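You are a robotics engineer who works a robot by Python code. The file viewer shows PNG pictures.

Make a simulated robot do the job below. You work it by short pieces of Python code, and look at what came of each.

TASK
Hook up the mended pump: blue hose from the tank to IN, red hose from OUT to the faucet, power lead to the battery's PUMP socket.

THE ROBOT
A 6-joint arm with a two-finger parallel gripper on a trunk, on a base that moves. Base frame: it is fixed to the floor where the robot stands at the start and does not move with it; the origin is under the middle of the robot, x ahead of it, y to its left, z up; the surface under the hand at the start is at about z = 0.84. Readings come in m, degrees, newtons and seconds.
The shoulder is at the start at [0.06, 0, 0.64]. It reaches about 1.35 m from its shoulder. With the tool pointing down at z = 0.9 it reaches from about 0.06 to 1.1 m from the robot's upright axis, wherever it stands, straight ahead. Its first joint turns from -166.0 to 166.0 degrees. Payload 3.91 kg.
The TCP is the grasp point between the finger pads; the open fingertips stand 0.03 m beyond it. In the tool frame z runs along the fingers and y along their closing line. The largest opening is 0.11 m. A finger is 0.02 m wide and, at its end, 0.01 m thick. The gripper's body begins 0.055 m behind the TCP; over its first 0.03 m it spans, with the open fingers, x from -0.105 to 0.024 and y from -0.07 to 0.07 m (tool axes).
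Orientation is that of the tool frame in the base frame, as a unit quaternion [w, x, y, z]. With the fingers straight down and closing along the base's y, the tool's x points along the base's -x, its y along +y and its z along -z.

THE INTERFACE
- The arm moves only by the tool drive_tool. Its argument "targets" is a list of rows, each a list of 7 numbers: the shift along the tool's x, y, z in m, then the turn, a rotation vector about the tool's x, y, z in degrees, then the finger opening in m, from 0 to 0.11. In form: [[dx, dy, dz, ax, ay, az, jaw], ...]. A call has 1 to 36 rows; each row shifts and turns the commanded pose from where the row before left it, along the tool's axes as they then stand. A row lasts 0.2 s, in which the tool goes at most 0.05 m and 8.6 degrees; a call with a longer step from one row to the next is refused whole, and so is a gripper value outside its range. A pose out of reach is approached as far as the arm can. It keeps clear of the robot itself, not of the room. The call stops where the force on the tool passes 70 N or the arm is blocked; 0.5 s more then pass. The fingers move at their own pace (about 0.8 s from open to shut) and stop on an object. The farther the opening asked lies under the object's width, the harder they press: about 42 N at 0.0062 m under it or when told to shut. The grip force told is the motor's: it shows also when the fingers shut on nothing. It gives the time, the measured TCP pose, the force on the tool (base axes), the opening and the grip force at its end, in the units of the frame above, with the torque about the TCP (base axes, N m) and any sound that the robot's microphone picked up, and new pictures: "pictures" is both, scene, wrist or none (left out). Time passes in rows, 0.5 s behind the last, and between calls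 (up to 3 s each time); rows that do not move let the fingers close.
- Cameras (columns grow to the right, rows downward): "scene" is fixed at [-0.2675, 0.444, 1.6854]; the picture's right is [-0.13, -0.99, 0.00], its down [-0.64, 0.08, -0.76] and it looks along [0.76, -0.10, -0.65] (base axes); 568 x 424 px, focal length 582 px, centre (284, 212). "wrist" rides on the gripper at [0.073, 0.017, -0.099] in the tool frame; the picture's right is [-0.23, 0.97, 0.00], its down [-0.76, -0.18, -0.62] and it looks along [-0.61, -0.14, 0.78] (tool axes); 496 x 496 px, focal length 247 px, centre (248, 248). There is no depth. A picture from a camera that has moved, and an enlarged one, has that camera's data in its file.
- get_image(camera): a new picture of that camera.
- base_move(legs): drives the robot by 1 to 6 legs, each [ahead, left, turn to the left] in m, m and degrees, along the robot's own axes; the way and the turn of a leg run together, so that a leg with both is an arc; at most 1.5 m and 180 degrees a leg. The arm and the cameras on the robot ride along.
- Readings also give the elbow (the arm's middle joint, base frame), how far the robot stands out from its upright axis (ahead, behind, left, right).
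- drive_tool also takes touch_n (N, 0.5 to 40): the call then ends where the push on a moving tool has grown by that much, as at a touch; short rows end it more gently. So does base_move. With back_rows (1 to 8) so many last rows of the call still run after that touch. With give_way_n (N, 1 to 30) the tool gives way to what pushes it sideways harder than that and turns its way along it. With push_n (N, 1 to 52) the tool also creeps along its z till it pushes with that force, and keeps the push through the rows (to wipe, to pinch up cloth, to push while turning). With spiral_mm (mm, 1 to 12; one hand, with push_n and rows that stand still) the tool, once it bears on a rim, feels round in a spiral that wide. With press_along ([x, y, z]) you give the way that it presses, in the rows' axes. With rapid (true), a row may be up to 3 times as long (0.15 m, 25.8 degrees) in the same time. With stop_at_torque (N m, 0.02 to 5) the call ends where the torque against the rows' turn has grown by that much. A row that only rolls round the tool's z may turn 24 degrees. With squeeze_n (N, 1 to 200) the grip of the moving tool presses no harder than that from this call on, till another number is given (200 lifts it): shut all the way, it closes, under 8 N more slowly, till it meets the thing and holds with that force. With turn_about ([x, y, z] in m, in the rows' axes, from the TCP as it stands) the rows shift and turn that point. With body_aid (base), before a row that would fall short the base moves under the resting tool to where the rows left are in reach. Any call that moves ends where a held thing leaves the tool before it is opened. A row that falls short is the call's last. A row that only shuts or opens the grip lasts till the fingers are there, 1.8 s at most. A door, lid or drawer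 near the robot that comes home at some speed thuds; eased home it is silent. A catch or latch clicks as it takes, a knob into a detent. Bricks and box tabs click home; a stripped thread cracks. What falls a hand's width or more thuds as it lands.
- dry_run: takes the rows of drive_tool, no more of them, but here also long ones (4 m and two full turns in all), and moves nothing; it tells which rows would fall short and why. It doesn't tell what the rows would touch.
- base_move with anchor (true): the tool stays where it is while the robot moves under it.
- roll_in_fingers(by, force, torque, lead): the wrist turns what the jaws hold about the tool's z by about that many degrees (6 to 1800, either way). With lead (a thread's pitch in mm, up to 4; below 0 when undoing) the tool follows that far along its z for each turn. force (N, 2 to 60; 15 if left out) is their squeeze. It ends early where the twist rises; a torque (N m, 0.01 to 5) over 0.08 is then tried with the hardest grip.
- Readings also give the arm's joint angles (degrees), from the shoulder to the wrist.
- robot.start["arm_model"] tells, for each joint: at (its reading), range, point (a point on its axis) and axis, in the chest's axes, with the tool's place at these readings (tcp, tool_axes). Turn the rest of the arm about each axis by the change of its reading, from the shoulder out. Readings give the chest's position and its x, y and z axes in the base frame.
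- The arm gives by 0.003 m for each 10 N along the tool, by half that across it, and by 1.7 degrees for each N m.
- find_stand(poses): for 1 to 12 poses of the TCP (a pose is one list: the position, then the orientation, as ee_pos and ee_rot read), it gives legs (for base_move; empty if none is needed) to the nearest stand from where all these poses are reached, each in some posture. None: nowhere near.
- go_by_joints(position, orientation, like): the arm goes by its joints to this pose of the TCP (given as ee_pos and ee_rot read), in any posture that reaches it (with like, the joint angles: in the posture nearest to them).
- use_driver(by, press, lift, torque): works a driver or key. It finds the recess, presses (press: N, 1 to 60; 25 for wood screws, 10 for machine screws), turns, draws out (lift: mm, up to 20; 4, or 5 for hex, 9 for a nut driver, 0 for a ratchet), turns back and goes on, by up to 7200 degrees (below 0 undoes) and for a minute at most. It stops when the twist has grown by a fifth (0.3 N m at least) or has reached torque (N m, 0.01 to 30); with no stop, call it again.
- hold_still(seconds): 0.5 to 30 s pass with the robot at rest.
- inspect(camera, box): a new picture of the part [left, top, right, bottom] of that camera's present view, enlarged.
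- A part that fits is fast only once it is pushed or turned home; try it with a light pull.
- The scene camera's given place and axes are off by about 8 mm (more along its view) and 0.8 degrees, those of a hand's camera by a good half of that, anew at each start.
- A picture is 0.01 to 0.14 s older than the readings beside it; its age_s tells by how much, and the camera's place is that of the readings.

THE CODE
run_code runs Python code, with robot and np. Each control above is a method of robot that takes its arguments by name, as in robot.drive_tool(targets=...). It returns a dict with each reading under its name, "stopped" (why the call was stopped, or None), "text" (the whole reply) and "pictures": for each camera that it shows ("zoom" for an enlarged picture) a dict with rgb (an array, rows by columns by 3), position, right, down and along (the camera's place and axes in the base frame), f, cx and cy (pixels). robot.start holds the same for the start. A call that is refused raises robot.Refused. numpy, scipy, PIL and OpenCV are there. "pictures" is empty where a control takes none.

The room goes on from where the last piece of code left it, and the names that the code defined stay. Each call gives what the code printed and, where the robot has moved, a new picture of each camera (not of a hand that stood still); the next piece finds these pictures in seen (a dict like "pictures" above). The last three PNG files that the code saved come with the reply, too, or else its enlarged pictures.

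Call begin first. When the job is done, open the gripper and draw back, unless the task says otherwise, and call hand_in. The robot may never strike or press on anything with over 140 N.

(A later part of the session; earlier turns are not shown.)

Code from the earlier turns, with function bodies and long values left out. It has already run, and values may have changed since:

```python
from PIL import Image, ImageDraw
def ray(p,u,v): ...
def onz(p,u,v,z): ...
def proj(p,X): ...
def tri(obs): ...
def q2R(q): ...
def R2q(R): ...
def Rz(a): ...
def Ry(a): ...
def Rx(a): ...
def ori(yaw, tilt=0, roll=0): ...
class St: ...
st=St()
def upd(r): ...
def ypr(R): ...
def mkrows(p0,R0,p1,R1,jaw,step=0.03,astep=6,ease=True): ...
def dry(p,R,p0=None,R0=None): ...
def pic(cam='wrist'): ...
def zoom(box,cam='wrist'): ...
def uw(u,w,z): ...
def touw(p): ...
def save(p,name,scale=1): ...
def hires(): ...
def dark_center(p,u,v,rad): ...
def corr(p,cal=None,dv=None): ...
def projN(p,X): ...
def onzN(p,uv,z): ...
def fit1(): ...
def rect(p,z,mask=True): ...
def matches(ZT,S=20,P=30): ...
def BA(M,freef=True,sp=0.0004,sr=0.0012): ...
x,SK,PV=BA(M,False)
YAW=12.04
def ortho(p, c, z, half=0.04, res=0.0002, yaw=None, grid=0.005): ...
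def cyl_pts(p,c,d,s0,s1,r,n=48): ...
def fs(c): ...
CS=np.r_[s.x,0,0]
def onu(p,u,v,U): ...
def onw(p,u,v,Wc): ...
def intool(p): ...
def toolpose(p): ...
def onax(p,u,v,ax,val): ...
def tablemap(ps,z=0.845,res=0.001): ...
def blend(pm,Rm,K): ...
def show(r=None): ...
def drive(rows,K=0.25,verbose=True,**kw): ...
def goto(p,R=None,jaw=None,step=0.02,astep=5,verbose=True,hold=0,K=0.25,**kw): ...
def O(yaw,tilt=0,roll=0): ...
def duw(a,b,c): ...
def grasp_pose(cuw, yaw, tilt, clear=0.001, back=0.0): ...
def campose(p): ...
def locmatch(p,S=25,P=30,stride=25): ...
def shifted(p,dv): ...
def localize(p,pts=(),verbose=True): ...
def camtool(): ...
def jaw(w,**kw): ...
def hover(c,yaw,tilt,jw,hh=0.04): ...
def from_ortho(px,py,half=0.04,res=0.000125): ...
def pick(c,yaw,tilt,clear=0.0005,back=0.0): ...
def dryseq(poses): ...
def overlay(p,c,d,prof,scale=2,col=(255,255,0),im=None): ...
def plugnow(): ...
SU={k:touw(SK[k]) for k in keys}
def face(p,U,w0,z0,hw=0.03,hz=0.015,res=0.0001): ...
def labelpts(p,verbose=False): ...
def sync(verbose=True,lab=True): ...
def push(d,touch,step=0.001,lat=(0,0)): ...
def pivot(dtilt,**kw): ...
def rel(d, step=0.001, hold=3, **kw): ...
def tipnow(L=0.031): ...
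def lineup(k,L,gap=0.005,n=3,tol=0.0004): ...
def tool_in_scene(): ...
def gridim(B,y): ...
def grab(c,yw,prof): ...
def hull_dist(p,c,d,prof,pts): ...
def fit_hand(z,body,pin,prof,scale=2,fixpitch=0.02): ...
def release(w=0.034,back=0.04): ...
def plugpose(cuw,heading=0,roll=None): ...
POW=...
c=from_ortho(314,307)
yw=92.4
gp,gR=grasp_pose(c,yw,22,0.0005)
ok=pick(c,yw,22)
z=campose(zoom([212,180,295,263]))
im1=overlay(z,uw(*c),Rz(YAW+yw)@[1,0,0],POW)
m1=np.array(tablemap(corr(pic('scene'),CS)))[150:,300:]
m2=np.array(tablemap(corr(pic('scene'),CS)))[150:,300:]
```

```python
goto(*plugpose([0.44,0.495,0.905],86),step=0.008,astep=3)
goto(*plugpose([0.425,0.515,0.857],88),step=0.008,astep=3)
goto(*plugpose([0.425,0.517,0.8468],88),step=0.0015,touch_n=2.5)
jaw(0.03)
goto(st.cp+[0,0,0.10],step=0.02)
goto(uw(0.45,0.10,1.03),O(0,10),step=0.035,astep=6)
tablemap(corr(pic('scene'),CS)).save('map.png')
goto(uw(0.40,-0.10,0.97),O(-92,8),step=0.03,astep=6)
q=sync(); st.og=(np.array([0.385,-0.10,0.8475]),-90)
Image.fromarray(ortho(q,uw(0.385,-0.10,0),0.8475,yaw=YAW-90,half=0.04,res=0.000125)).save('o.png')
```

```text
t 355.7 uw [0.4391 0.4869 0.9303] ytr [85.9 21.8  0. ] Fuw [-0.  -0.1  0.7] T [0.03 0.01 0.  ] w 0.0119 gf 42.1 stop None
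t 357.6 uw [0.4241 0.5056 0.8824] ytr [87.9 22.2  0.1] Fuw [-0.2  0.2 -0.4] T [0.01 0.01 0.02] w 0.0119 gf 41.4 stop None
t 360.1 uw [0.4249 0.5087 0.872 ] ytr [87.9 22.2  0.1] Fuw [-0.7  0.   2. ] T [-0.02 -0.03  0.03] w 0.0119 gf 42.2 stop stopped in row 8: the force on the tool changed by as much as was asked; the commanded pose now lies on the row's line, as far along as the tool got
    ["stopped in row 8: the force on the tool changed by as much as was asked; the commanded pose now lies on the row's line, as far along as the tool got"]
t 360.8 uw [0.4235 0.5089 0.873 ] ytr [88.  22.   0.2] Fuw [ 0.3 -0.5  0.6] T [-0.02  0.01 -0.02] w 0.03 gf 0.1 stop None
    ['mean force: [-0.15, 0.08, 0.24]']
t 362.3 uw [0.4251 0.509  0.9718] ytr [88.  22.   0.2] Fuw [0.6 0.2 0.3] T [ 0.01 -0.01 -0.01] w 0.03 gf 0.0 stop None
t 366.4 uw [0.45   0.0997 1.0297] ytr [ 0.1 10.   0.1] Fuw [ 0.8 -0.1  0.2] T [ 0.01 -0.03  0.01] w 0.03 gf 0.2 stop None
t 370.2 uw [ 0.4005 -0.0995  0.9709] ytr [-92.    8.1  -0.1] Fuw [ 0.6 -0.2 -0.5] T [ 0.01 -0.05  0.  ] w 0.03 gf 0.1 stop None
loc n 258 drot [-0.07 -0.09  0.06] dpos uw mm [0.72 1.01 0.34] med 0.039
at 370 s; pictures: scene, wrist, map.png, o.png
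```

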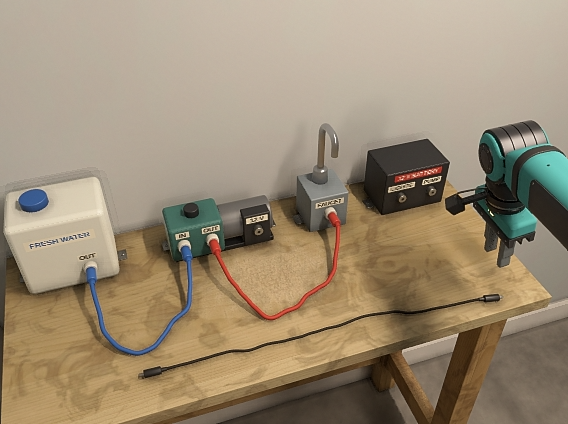

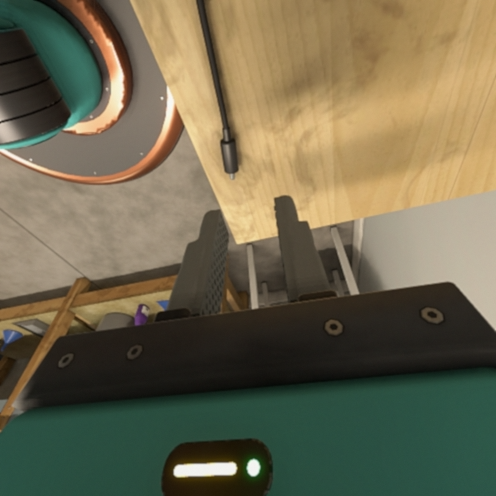

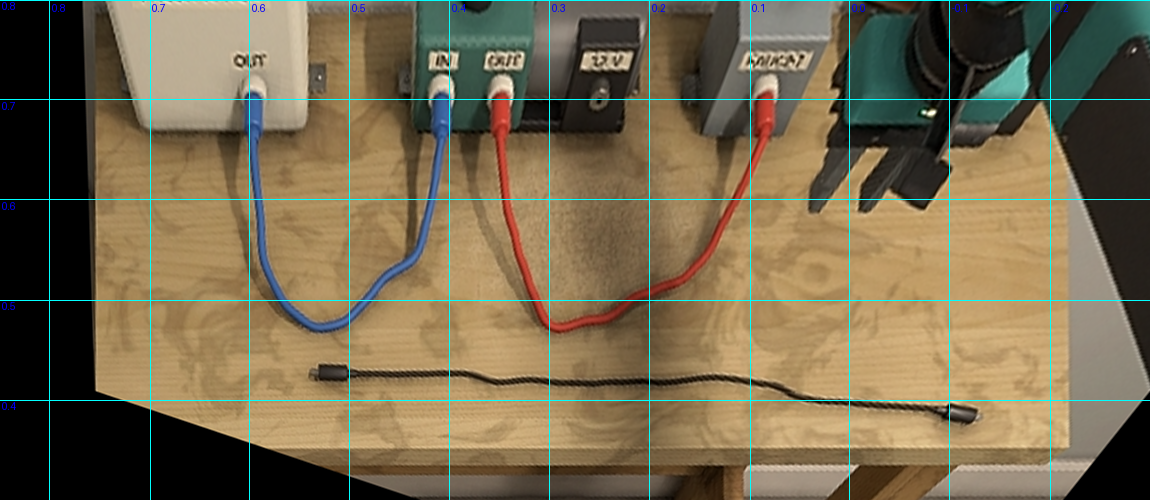

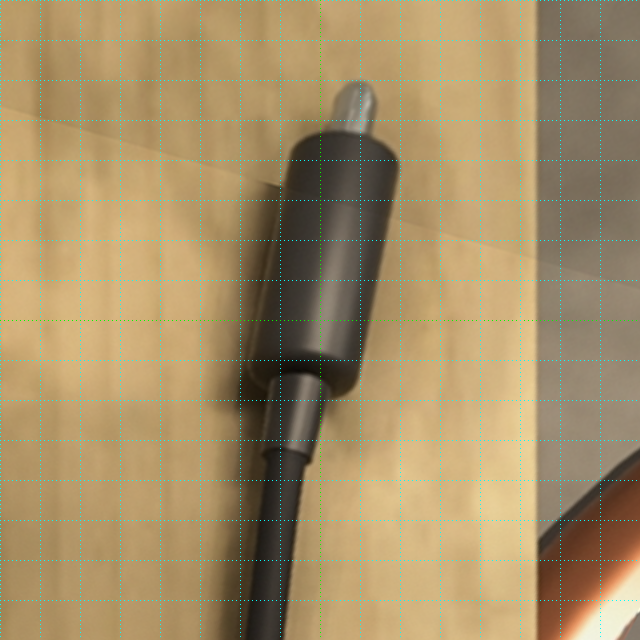

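```python
c=from_ortho(323,267); yw=-101.3; print(c)
gp,gR=grasp_pose(c,yw,15,0.0005)
goto(gp+[0,0,0.045],gR,jaw=0.03,step=0.015,astep=4)
q=sync()
ok=pick(c,yw,15); print(ok)
if ok:
    grab(c,yw,POW)
    goto(st.cp+uw(0.005,0,0.02),step=0.005)
    goto(*plugpose([0.47,-0.095,0.885],-80),step=0.01,astep=3)
    goto(*plugpose([0.55,-0.075,0.86],-62),step=0.01,astep=3)
    tablemap(corr(pic('scene'),CS)).save('map.png')
```

```text
[ 0.3846 -0.1066  0.8475]
t 371.6 uw [ 0.3858 -0.0993  0.9196] ytr [-101.    14.8   -0.1] Fuw [-0.7 -0.3 -0.6] T [0.02 0.01 0.  ] w 0.03 gf 0.2 stop None
loc n 81 drot [0.09 0.01 0.18] dpos uw mm [-0.46  0.54  1.57] med 0.045
t 372.6 uw [ 0.3844 -0.102   0.8915] ytr [-101.6   14.8   -0.1] Fuw [ 0.4 -0.1 -0.5] T [ 0.03 -0.03 -0.01] w 0.03 gf 0.0 stop None
t 373.9 uw [ 0.3868 -0.1018  0.877 ] ytr [-101.6   14.8   -0.1] Fuw [-0.4 -0.2  0.7] T [ 0.    0.   -0.01] w 0.03 gf 0.0 stop None
loc n 14 drot [-0.01 -0.03 -0.12] dpos uw mm [ 0.79 -1.76  0.12] med 0.079
t 375.0 uw [ 0.3855 -0.1005  0.8725] ytr [-101.6   14.8   -0.1] Fuw [0.  0.  0.4] T [ 0.03 -0.01 -0.03] w 0.03 gf 0.0 stop None
True
t 375.5 uw [ 0.3858 -0.1002  0.872 ] ytr [-101.5   15.3   -0.1] Fuw [-0.8  0.2  0. ] T [0.01 0.03 0.01] w 0.0124 gf 42.3 stop None
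    ['mean force: [1.12, 0.14, 0.61]']
loc n 14 drot [-0.01 -0.02 -0.13] dpos uw mm [ 0.04  0.36 -0.67] med 0.084
[-0.0005  0.0002  0.0254] [-0.9659  0.0022  0.2591]
t 376.9 uw [ 0.3913 -0.098   0.8912] ytr [-101.5   15.3   -0.1] Fuw [-0.1 -0.1 -0.2] T [0.02 0.04 0.03] w 0.0124 gf 41.7 stop None
t 379.2 uw [ 0.4693 -0.0869  0.91  ] ytr [-80.2  15.2  -0.1] Fuw [ 1.   0.6 -0.1] T [-0.02 -0.07  0.04] w 0.0124 gf 42.0 stop None
t 381.7 uw [ 0.5465 -0.0684  0.883 ] ytr [-61.9  15.    0.2] Fuw [ 0.  -0.3  0.5] T [ 0.02 -0.    0.  ] w 0.0124 gf 42.2 stop None
at 382 s; pictures: scene, wrist, map.png
```

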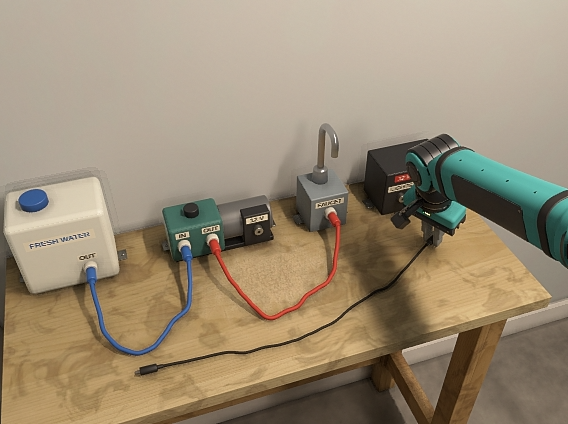

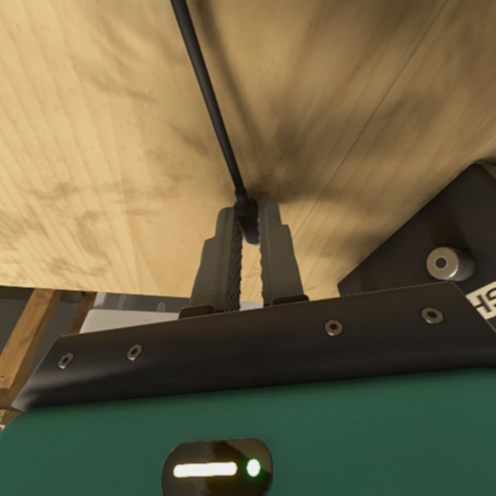

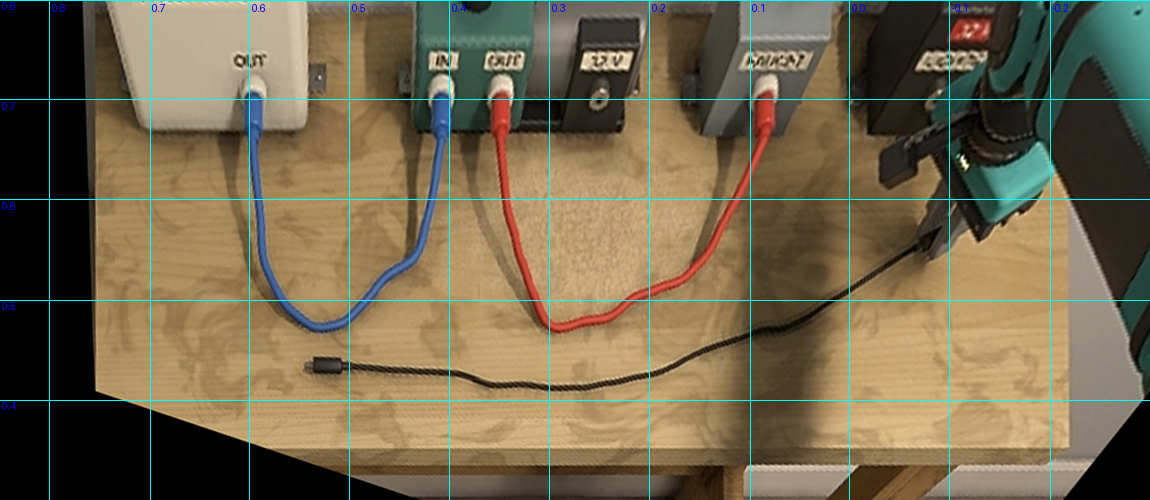

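```python
goto(*plugpose([0.55,-0.075,0.851],-62),step=0.004)
goto(*plugpose([0.55,-0.075,0.8468],-62),step=0.0015,touch_n=2.5)
jaw(0.03)
goto(st.cp+uw(-0.01,0,0.10),step=0.02)
goto(uw(0.46,0.20,1.03),O(10,10),step=0.035,astep=6)
goto(uw(0.435,0.545,0.97),O(85,5),step=0.03,astep=6)
q=sync(); st.og=(np.array([0.432,0.521,0.8475]),86)
Image.fromarray(ortho(q,uw(0.432,0.521,0),0.8475,yaw=YAW+86,half=0.04,res=0.000125)).save('o.png')
```

```text
t 383.3 uw [ 0.5474 -0.0689  0.8754] ytr [-61.9  14.8   0.3] Fuw [ 0.2  0.1 -0.1] T [-0.01 -0.03  0.  ] w 0.0124 gf 41.3 stop None
t 384.4 uw [ 0.5453 -0.0696  0.8726] ytr [-61.9  15.1  -0.2] Fuw [ 0.6 -0.6  0.7] T [-0.02 -0.02  0.01] w 0.0124 gf 42.4 stop None
t 384.9 uw [ 0.5451 -0.0693  0.8727] ytr [-61.9  15.1  -0.2] Fuw [-0.7 -0.5  0.3] T [-0.02  0.01  0.  ] w 0.03 gf 0.1 stop None
    ['mean force: [0.3, -0.37, 0.59]']
t 386.8 uw [ 0.5364 -0.0689  0.9714] ytr [-61.9  15.1  -0.2] Fuw [ 0.  -0.3 -0.5] T [-0.03 -0.01 -0.01] w 0.0305 gf 0.3 stop None
t 390.2 uw [0.4593 0.2005 1.0317] ytr [10.2 10.1  0. ] Fuw [0.5 0.2 0.8] T [ 0.02  0.04 -0.01] w 0.0305 gf 0.1 stop None
t 393.3 uw [0.4344 0.5457 0.968 ] ytr [85.1  5.  -0.1] Fuw [ 0.1 -0.1  0.8] T [ 0.   -0.03  0.  ] w 0.0305 gf 0.1 stop None
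loc n 219 drot [-0.11  0.01  0.19] dpos uw mm [ 0.85  0.52 -1.13] med 0.035
   labels 7 res px [0.09 0.09]
at 393 s; pictures: scene, wrist, o.png
```

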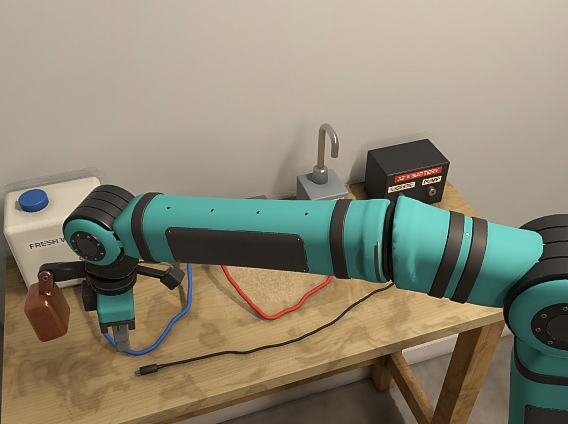

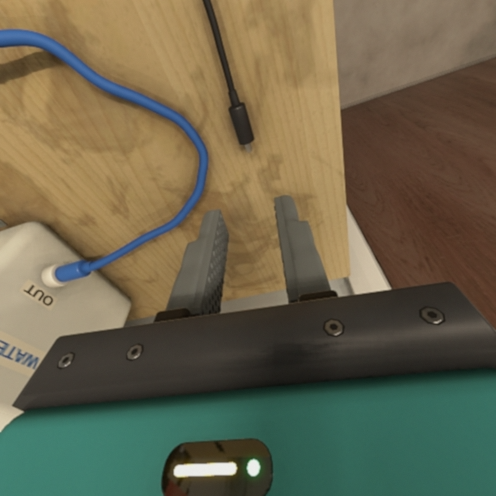

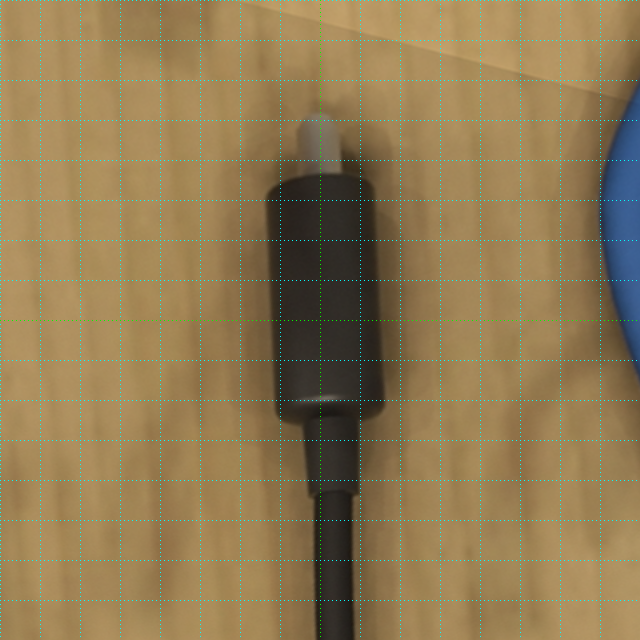

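```python
c=from_ortho(325,301.5); yw=88.6; print(c)
gp,gR=grasp_pose(c,yw,22,0.0005)
goto(gp+[0,0,0.045],gR,jaw=0.027,step=0.015,astep=4)
q=sync()
ok=pick(c,yw,22); print(ok)
if ok:
    grab(c,yw,POW)
    goto(st.cp+uw(0,0,0.025),step=0.005)
    goto(*plugpose([0.45,0.49,0.95],85),step=0.012,astep=3)
    goto(*plugpose([0.54,0.41,0.97],62),step=0.012,astep=3)
    goto(*plugpose([0.595,0.32,0.945],35),step=0.010,astep=3)
    zi=intool(zoom([212,180,295,263])); overlay(zi,st.pc,st.pd,POW).save('z.png')
    tablemap(corr(pic('scene'),CS)).save('map.png')
```

```text
[0.4328 0.5233 0.8475]
t 394.8 uw [0.4319 0.5137 0.9185] ytr [88.6 21.9  0.2] Fuw [ 0.2  0.7 -0.7] T [-0.02  0.01  0.01] w 0.0271 gf 0.1 stop None
loc n 173 drot [-0.18  0.12 -0.01] dpos uw mm [ 0.03 -0.84  0.59] med 0.028
t 395.7 uw [0.4315 0.5149 0.8928] ytr [88.6 22.3  0.1] Fuw [-0.1 -1.3  0. ] T [ 0.03 -0.01 -0.02] w 0.0271 gf 0.0 stop None
t 397.0 uw [0.4314 0.515  0.8768] ytr [88.4 22.1 -0. ] Fuw [-0.2 -0.2  0.2] T [ 0.04 -0.02  0.02] w 0.0271 gf 0.1 stop None
loc n 97 drot [ 0.2   0.15 -0.  ] dpos uw mm [-0.09  0.24 -0.59] med 0.024
t 398.1 uw [0.4336 0.5149 0.874 ] ytr [88.4 22.3  0.1] Fuw [-0.1  0.  -0.2] T [-0.03 -0.   -0.02] w 0.0271 gf 0.2 stop None
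True
t 398.6 uw [0.4332 0.5151 0.8738] ytr [88.5 22.1 -0.4] Fuw [ 0.1 -0.4  0.7] T [ 0.01 -0.    0.02] w 0.0124 gf 41.6 stop None
    ['mean force: [0.05, -0.1, 0.39]']
loc n 70 drot [ 0.15 -0.3  -0.03] dpos uw mm [-0.47  0.33  0.13] med 0.046
[0.0019 0.0001 0.0267] [-0.9266  0.0005  0.3762]
t 400.2 uw [0.433  0.5151 0.8974] ytr [88.5 22.1 -0.4] Fuw [ 0.  -0.4  0.3] T [-0.02  0.02  0.02] w 0.0124 gf 42.0 stop None
t 402.3 uw [0.4497 0.4806 0.9765] ytr [84.7 22.1  0.1] Fuw [-0.1 -0.2  0.4] T [ 0.03  0.01 -0.01] w 0.0124 gf 41.9 stop None
t 405.0 uw [0.5372 0.4032 0.9939] ytr [62.  21.9 -0.1] Fuw [ 0.5  0.6 -1. ] T [0.02 0.01 0.  ] w 0.0124 gf 41.7 stop None
t 407.8 uw [0.5888 0.313  0.9712] ytr [35.2 22.1  0.1] Fuw [ 0.1  0.3 -0.4] T [ 0.02 -0.   -0.02] w 0.0124 gf 42.0 stop None
at 409 s; pictures: scene, wrist, z.png, map.png
```

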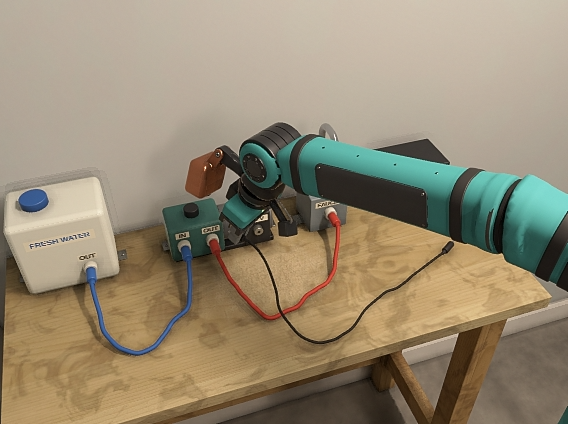

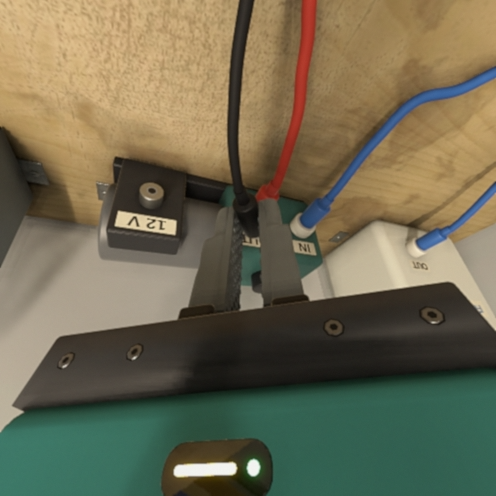

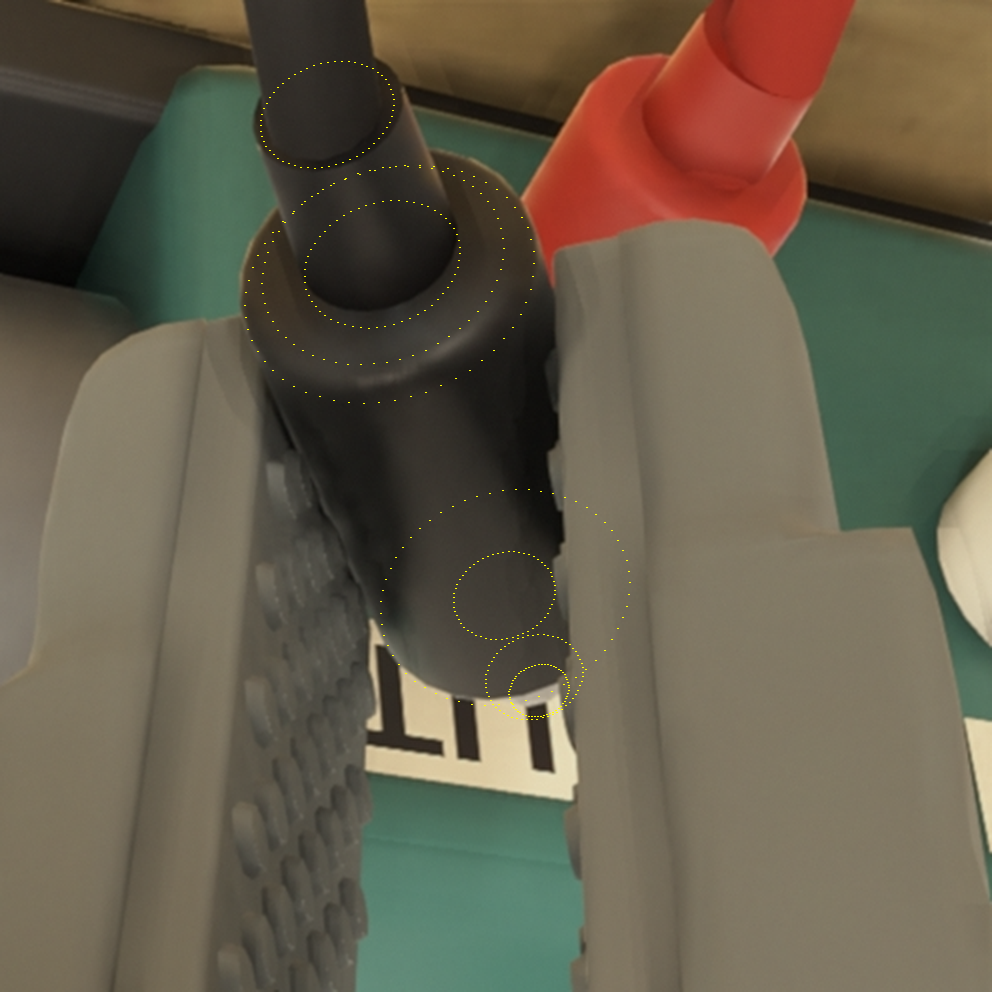

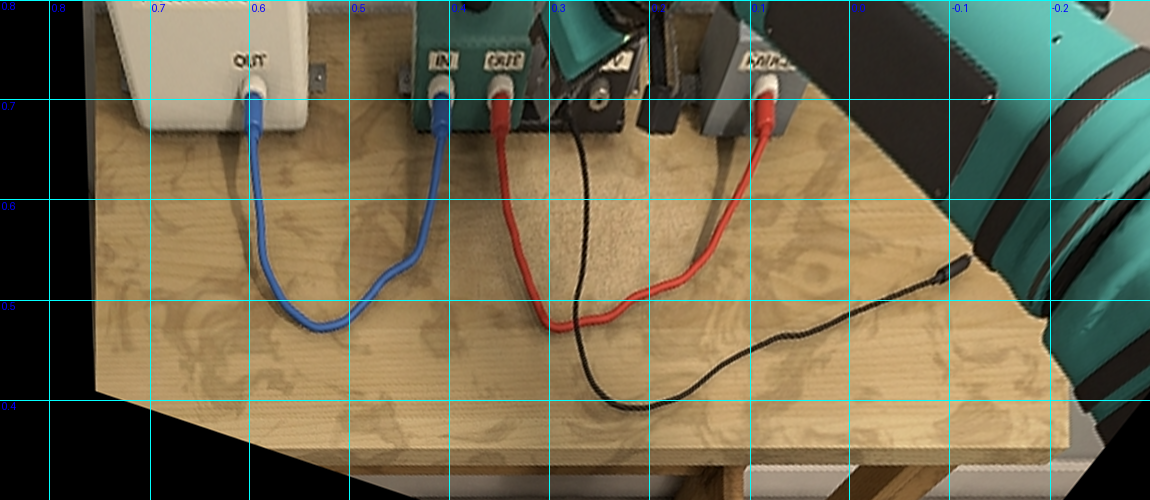

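```python
st.pc=st.pc-st.pd*0.0005
goto(*plugpose([0.612,0.28,0.915],12),step=0.008,astep=2.5)
goto(*plugpose(SU['12V']+[-0.024-0.014,0,0.002],0),step=0.006,astep=2)
q=sync()
e=lineup('12V',0.024,gap=0.003,n=4,tol=0.00045)
z2=campose(zoom([212,185,295,268])); 
im=overlay(z2,st.cp+st.cR@st.pc,st.cR@st.pd,POW)
overlay(z2,SK['12V'],uw(1,0,0),[(0,0.009),(0,0.0031)],im=im,col=(255,0,0)).save('z.png')
```

```text
t 414.0 uw [0.6031 0.2786 0.9397] ytr [12.1 21.9  0. ] Fuw [-1.   0.  -0.6] T [ 0.01  0.02 -0.02] w 0.0124 gf 41.3 stop None
t 415.9 uw [0.6084 0.2617 0.9167] ytr [-0.  21.9 -0.1] Fuw [ 0.3 -0.3 -0.1] T [ 0.02  0.03 -0.05] w 0.0124 gf 42.1 stop None
loc n 56 drot [0.02 0.17 0.21] dpos uw mm [ 0.67 -0.45  1.14] med 0.034
   labels 22 res px [0.12 0.17]
t 417.0 uw [0.6193 0.2638 0.9137] ytr [ 0.  22.2 -0.4] Fuw [ 0.3 -0.5 -0.3] T [-0.02  0.    0.  ] w 0.0124 gf 41.9 stop None
    ['mean force: [0.57, -0.27, -0.1]']
loc n 70 drot [-0.27 -0.2   0.05] dpos uw mm [-1.11  0.51 -0.99] med 0.031
   labels 23 res px [0.18 0.16]
tip-socket mm [-3.88  0.16 -0.54] dir [1.     0.0009 0.0025]
t 417.8 uw [0.6193 0.2623 0.9137] ytr [-0.4 22.3  0.1] Fuw [ 0.2 -0.5 -0.6] T [-0.03  0.02  0.  ] w 0.0124 gf 42.2 stop None
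    ['mean force: [-0.62, -0.45, -0.28]']
loc n 66 drot [ 0.2  -0.21 -0.45] dpos uw mm [ 0.48  0.32 -0.22] med 0.042
   labels 22 res px [0.13 0.17]
tip-socket mm [-2.29 -0.54  0.33] dir [ 1.     -0.0078  0.0043]
t 419.1 uw [0.6191 0.2638 0.9131] ytr [-0.1 21.7  0.3] Fuw [0.4 0.3 0.8] T [ 0.02  0.01 -0.02] w 0.0124 gf 41.7 stop None
    ['mean force: [0.25, 0.25, 0.02]']
loc n 61 drot [0.2  0.31 0.03] dpos uw mm [-0.03 -0.47  0.35] med 0.033
   labels 23 res px [0.25 0.22]
tip-socket mm [-3.42  0.02 -0.37] dir [ 1.      0.0006 -0.0046]
at 419 s; pictures: scene, wrist, z.png
```

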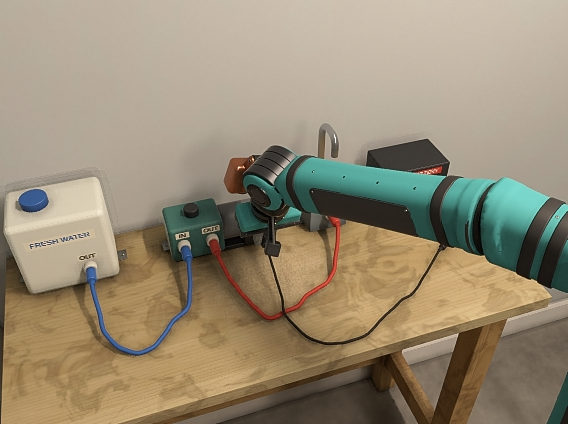

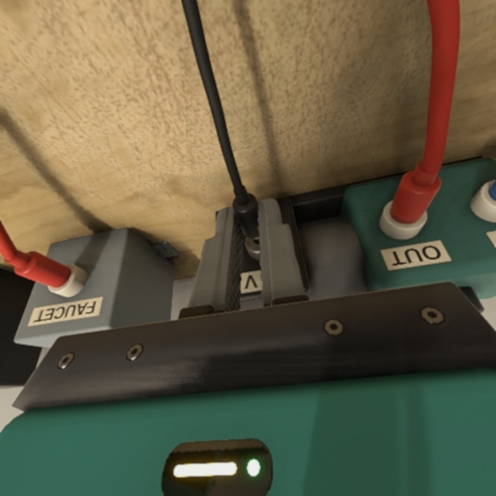

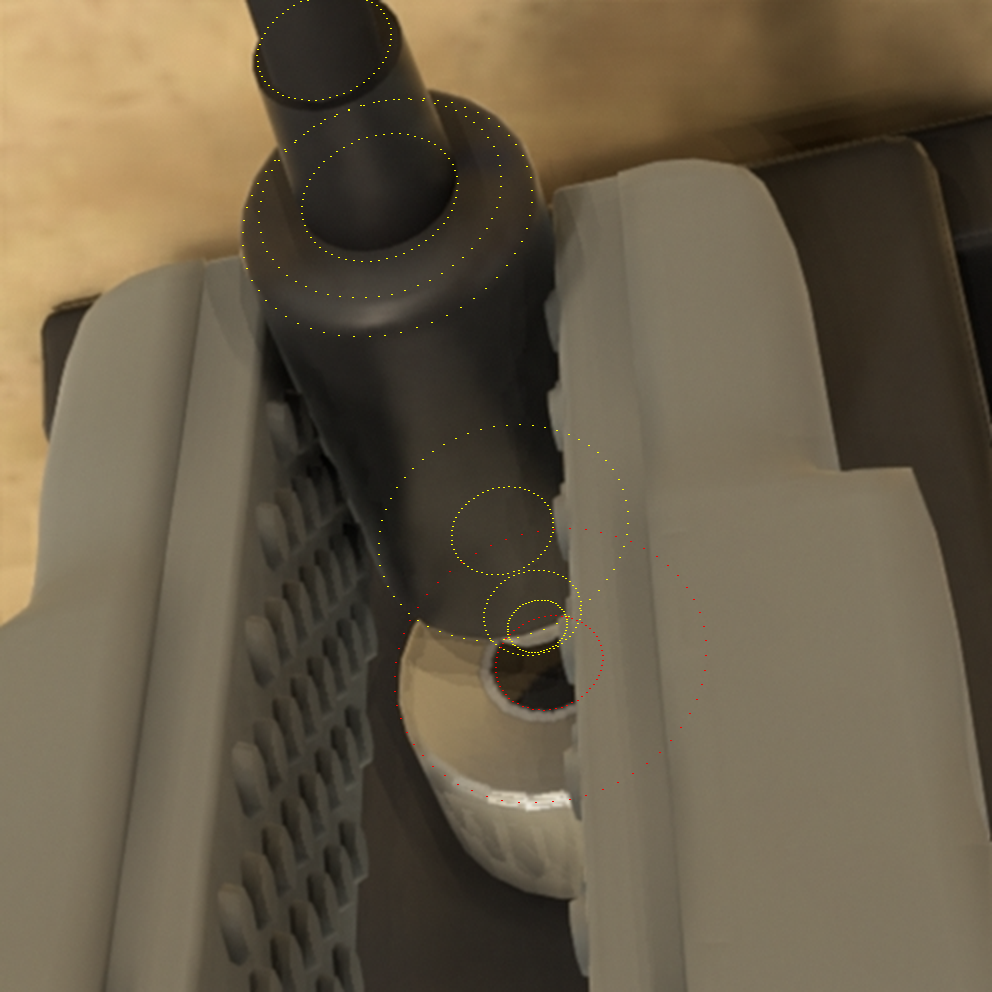

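```python
r=push(0.0105,5,step=0.0008,lat=(0.0,0.0005))
q=sync(); e=tipnow(0.024)-SU['12V']; print(plugnow(),np.round(e*1000,2))
z2=campose(zoom([212,185,295,268])); 
im=overlay(z2,st.cp+st.cR@st.pc,st.cR@st.pd,POW[:5])
overlay(z2,SK['12V'],uw(1,0,0),[(0,0.009)],im=im,col=(255,0,0)).save('z.png')
```

```text
t 422.3 uw [0.6263 0.2634 0.9144] ytr [-0.1 21.8  0.3] Fuw [0.3 0.1 1.1] T [-0.01 -0.09 -0.01] w 0.0124 gf 42.1 stop stopped in row 14: the force on the tool changed by as much as was asked; the commanded pose now lies on the row's line, as far along as the tool got
    ["stopped in row 14: the force on the tool changed by as much as was asked; the commanded pose now lies on the row's line, as far along as the tool got"]
loc n 66 drot [ 0.01 -0.13  0.08] dpos uw mm [ 0.63 -0.9  -0.54] med 0.032
   labels 22 res px [0.12 0.13]
(array([0.6348, 0.2631, 0.8886]), array([ 1.    ,  0.0002, -0.0028])) [ 4.32 -0.07  0.05]
at 426 s; pictures: scene, wrist, z.png
```

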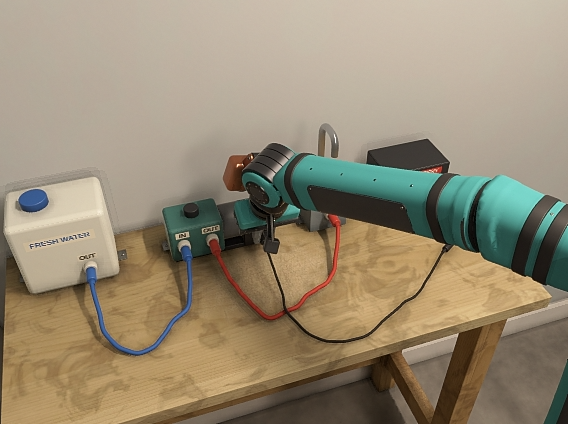

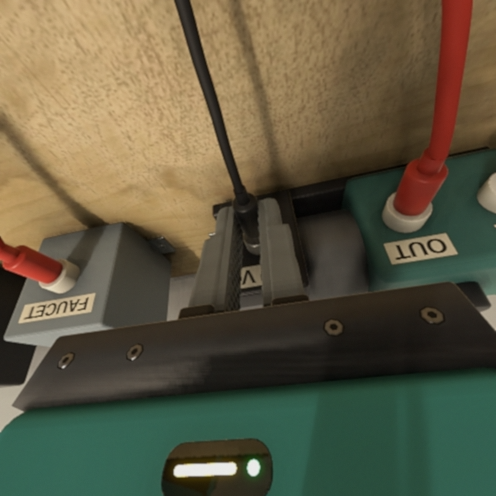

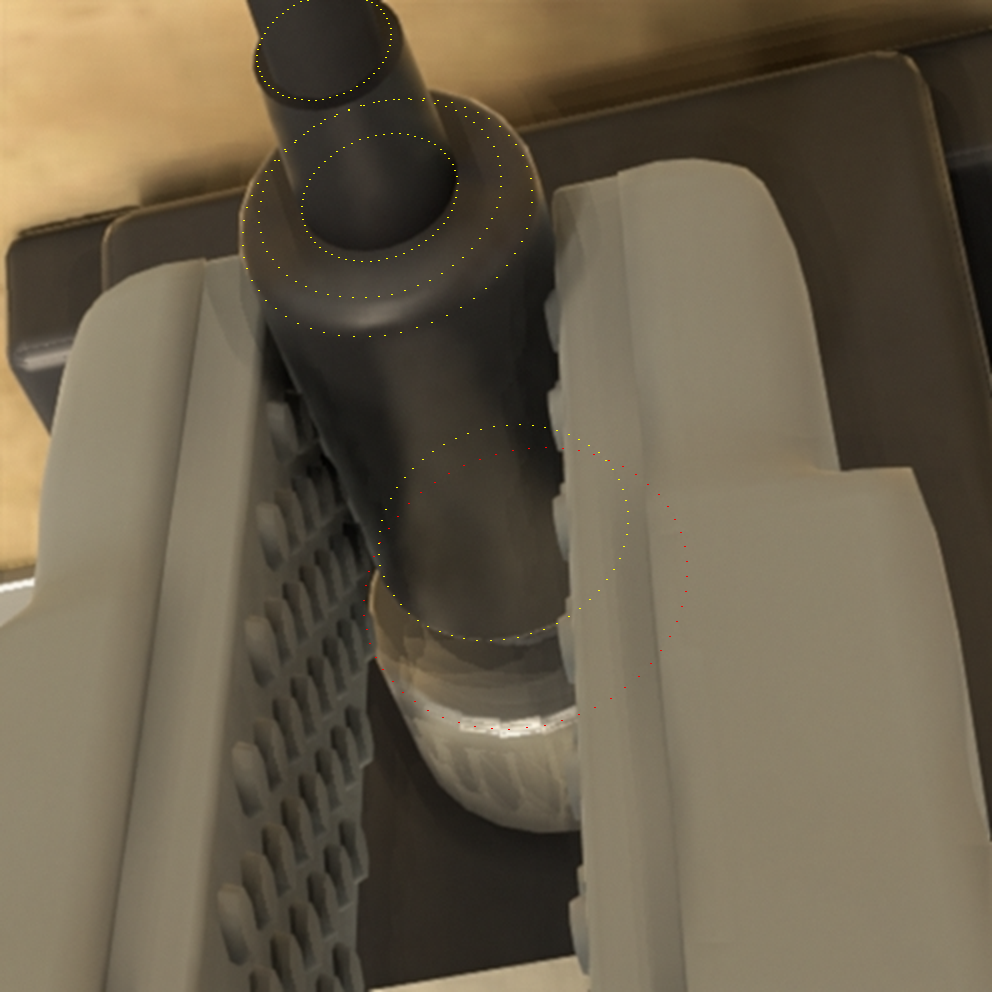

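```python
r=rel([0.0125,0,0],touch_n=18)
q=sync(); e=tipnow(0.024)-SU['12V']; print(plugnow(),np.round(e*1000,2))
z2=campose(zoom([212,185,295,268])); 
im=overlay(z2,st.cp+st.cR@st.pc,st.cR@st.pd,POW[:5])
overlay(z2,SK['12V'],uw(1,0,0),[(0,0.009)],im=im,col=(255,0,0)).save('z.png')
```

```text
t 432.1 uw [0.6327 0.2637 0.914 ] ytr [-0.1 21.2 -0. ] Fuw [-4.1  2.2  0.9] T [0.05 0.04 0.04] w 0.0124 gf 42.0 stop stopped in row 13: the force on the tool changed by as much as was asked; the commanded pose now lies on the row's line, as far along as the tool got
    ['heard: snap', "stopped in row 13: the force on the tool changed by as much as was asked; the commanded pose now lies on the row's line, as far along as the tool got"]
loc n 69 drot [-0.29  0.58  0.06] dpos uw mm [ 1.08 -0.96  1.49] med 0.03
   labels 22 res px [0.18 0.26]
(array([0.6406, 0.263 , 0.8888]), array([ 0.9999,  0.0012, -0.0137])) [10.05 -0.1  -0.03]
at 436 s; pictures: scene, wrist, z.png
```

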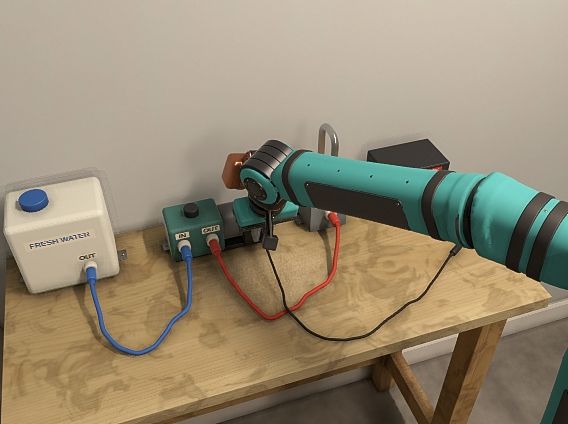

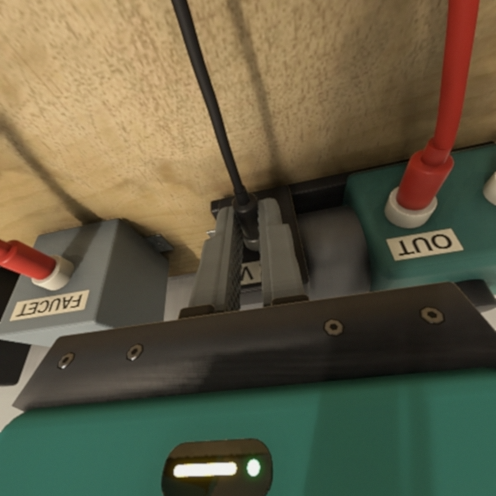

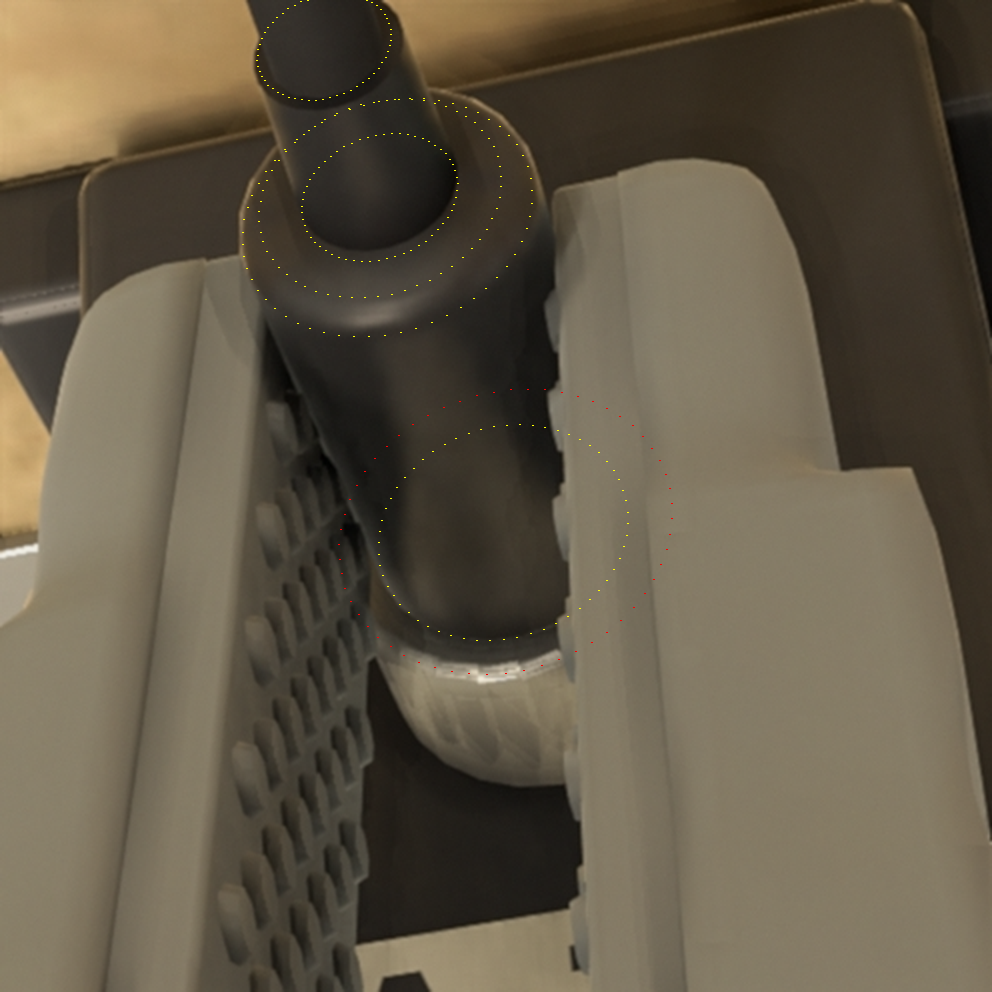

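```python
r=rel([-0.003,0,0])
q=sync(); print(plugnow())
if plugnow()[0][0]>0.6400:
    r=rel([0.0015,0,0]); release(0.03,0.07)
    goto(uw(0.50,0.0,1.02),O(-30,8),jaw=0.05,step=0.025,astep=5)
    goto(uw(0.535,-0.12,0.98),O(-50,8),step=0.02,astep=5)
    q=sync(); save(q,'h.png')
    st.og=(np.array([0.53,-0.11,0.8475]),-55)
    Image.fromarray(ortho(q,uw(0.53,-0.11,0),0.8475,yaw=YAW-55,half=0.04,res=0.000125)).save('o.png')
```

```text
t 440.4 uw [0.6324 0.2633 0.9142] ytr [-0.  22.1 -0.1] Fuw [ 8.1  0.6 -2.5] T [ 0.01 -0.22  0.02] w 0.0124 gf 41.8 stop None
    ['mean force: [7.43, 2.56, -0.89]']
loc n 64 drot [-0.06 -0.71  0.  ] dpos uw mm [-0.8  -0.22 -1.48] med 0.038
   labels 22 res px [0.1  0.24]
(array([0.6401, 0.2631, 0.8886]), array([ 1.    ,  0.0012, -0.0018]))
t 444.7 uw [0.6323 0.2633 0.9143] ytr [ 0.1 21.6 -0.2] Fuw [ 1.4 -1.  -1.2] T [ 0.02 -0.02 -0.02] w 0.0124 gf 42.0 stop None
    ['mean force: [1.27, -0.13, -1.44]']
t 445.4 uw [0.6321 0.2631 0.914 ] ytr [ 0.  21.8  0.2] Fuw [-0.3  0.1  1. ] T [-0.05  0.02 -0.01] w 0.0302 gf 0.1 stop None
    ['mean force: [0.29, 0.41, -0.32]']
t 447.3 uw [0.6249 0.2629 0.9446] ytr [-0.1 21.8  0.3] Fuw [-0.1 -0.3  0. ] T [0.   0.02 0.02] w 0.0302 gf 0.1 stop None
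t 449.5 uw [0.5561 0.2615 1.0055] ytr [ 0.  21.8  0.2] Fuw [-0.5 -0.6  0.3] T [ 0.   -0.04 -0.02] w 0.0302 gf 0.1 stop None
t 452.3 uw [ 0.498  -0.0008  1.0223] ytr [-30.2   8.2  -0.3] Fuw [-0.4 -0.1 -1.2] T [ 0.02  0.02 -0.02] w 0.0505 gf 0.0 stop None
t 455.0 uw [ 0.5358 -0.1191  0.9815] ytr [-49.8   8.    0.1] Fuw [0.5 0.2 0.4] T [-0.03 -0.01  0.01] w 0.0505 gf 0.1 stop None
loc n 320 drot [ 0.11 -0.01  0.2 ] dpos uw mm [0.24 0.17 1.69] med 0.041
   labels 10 res px [0.08 0.05]
at 455 s; pictures: scene, wrist, h.png, o.png
```

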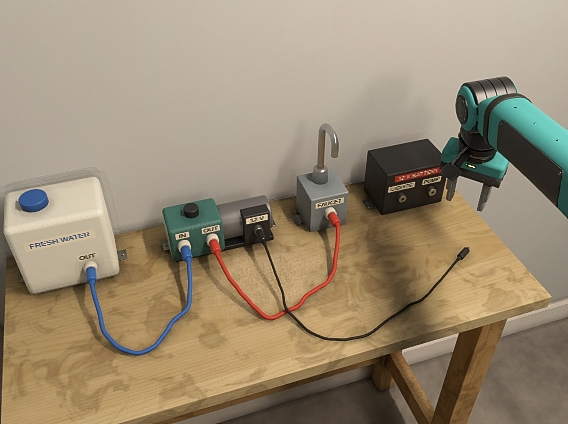

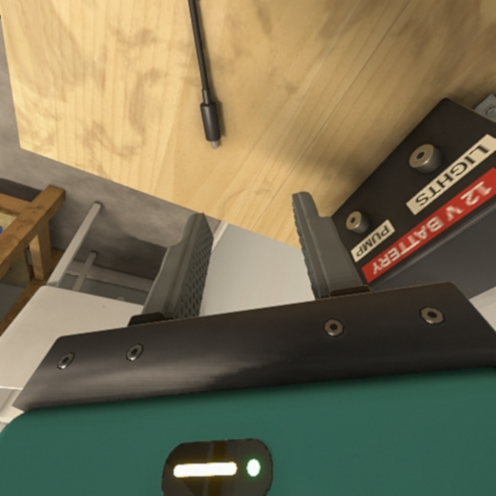

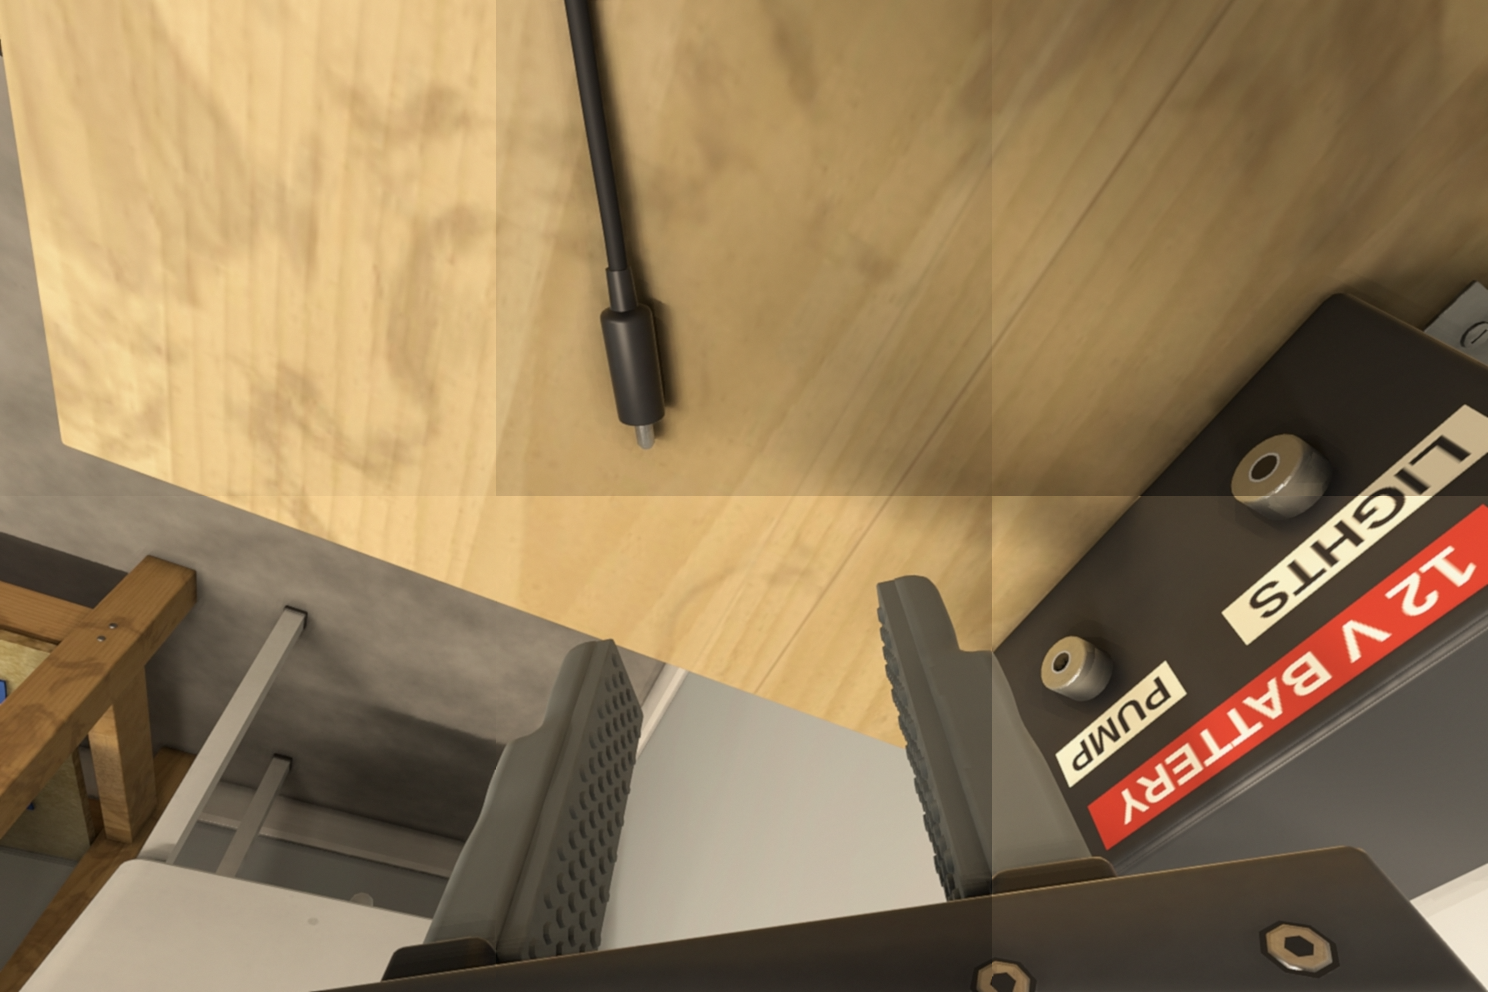

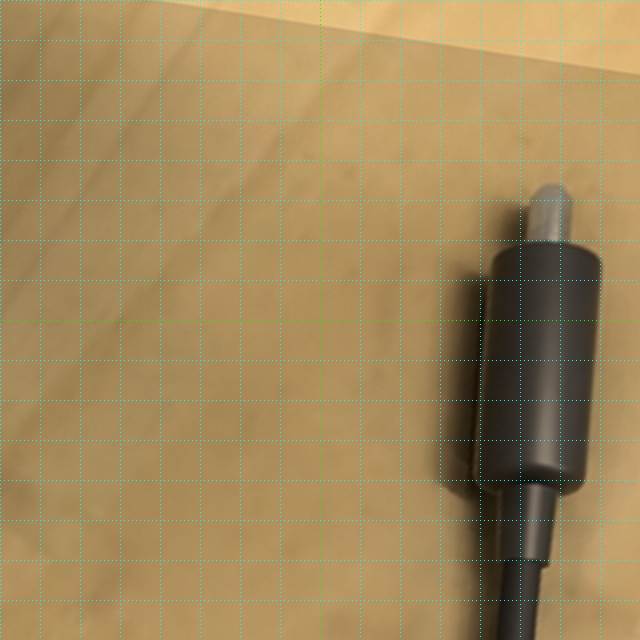

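```python
c=from_ortho(539,373); yw=-59.1; print(c)
gp,gR=grasp_pose(c,yw,28,0.0005)
goto(gp+[0,0,0.045],gR,jaw=0.03,step=0.015,astep=4)
q=sync()
ok=pick(c,yw,28); print(ok)
if ok:
    grab(c,yw,POW)
    goto(st.cp+uw(0.003,0,0.02),step=0.005)
    goto(*plugpose([0.555,-0.125,0.89],-25),step=0.01,astep=3)
    goto(*plugpose(SU['PUMP']+[-0.024-0.03,0,0.002],0),step=0.008,astep=3)
    q=sync()
    zi=intool(zoom([212,180,295,263])); overlay(zi,st.pc,st.pd,POW).save('z.png')
```

```text
[ 0.5038 -0.1203  0.8475]
t 456.6 uw [ 0.499  -0.1122  0.9172] ytr [-58.9  28.1  -0.3] Fuw [ 0.9 -0.1  0.4] T [ 0.05  0.01 -0.02] w 0.0301 gf 0.1 stop None
loc n 168 drot [-0.09  0.02  0.21] dpos uw mm [ 0.76 -0.75 -0.26] med 0.041
   labels 10 res px [0.06 0.12]
t 457.7 uw [ 0.4972 -0.1124  0.8917] ytr [-59.5  28.4  -0. ] Fuw [-0.1  0.6  0.1] T [ 0.05 -0.    0.04] w 0.0301 gf 0.1 stop None
t 458.9 uw [ 0.4982 -0.1113  0.8762] ytr [-59.5  28.4  -0. ] Fuw [-0.3  1.   0.1] T [ 0.    0.   -0.02] w 0.0301 gf 0.1 stop None
loc n 127 drot [-0.2  -0.35 -0.18] dpos uw mm [-0.64  0.14 -1.07] med 0.045
t 460.1 uw [ 0.4973 -0.1118  0.8722] ytr [-59.4  28.   -0.5] Fuw [-0.   0.7  0.6] T [ 0.03 -0.02  0.02] w 0.0301 gf 0.1 stop None
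True
t 460.8 uw [ 0.4978 -0.112   0.8724] ytr [-59.5  27.6  -0. ] Fuw [-0.6 -0.3  1.7] T [ 0.    0.02 -0.03] w 0.0124 gf 42.2 stop None
    ['mean force: [0.27, -0.21, 0.5]']
loc n 99 drot [ 0.4   0.17 -0.18] dpos uw mm [ 0.24 -0.13  1.31] med 0.067
[0.0029 0.     0.0268] [-0.8863  0.0031  0.4631]
t 462.4 uw [ 0.5019 -0.1116  0.8926] ytr [-59.5  27.6  -0. ] Fuw [ 0.1 -0.7 -0.7] T [-0.01  0.   -0.03] w 0.0122 gf 41.7 stop None
t 465.4 uw [ 0.5461 -0.1201  0.9152] ytr [-24.8  27.6  -0.1] Fuw [ 1.2 -0.3 -0.1] T [-0.03  0.01 -0.04] w 0.0122 gf 41.7 stop None
t 467.6 uw [ 0.592  -0.1289  0.915 ] ytr [ 0.1 27.4 -0.2] Fuw [ 0.1 -0.5  0.2] T [ 0.03 -0.02  0.02] w 0.0122 gf 42.3 stop None
loc n 131 drot [-0.12 -0.01  0.13] dpos uw mm [0.67 0.47 0.1 ] med 0.041
   labels 2 res px [0.07 0.08]
at 468 s; pictures: scene, wrist, z.png
```

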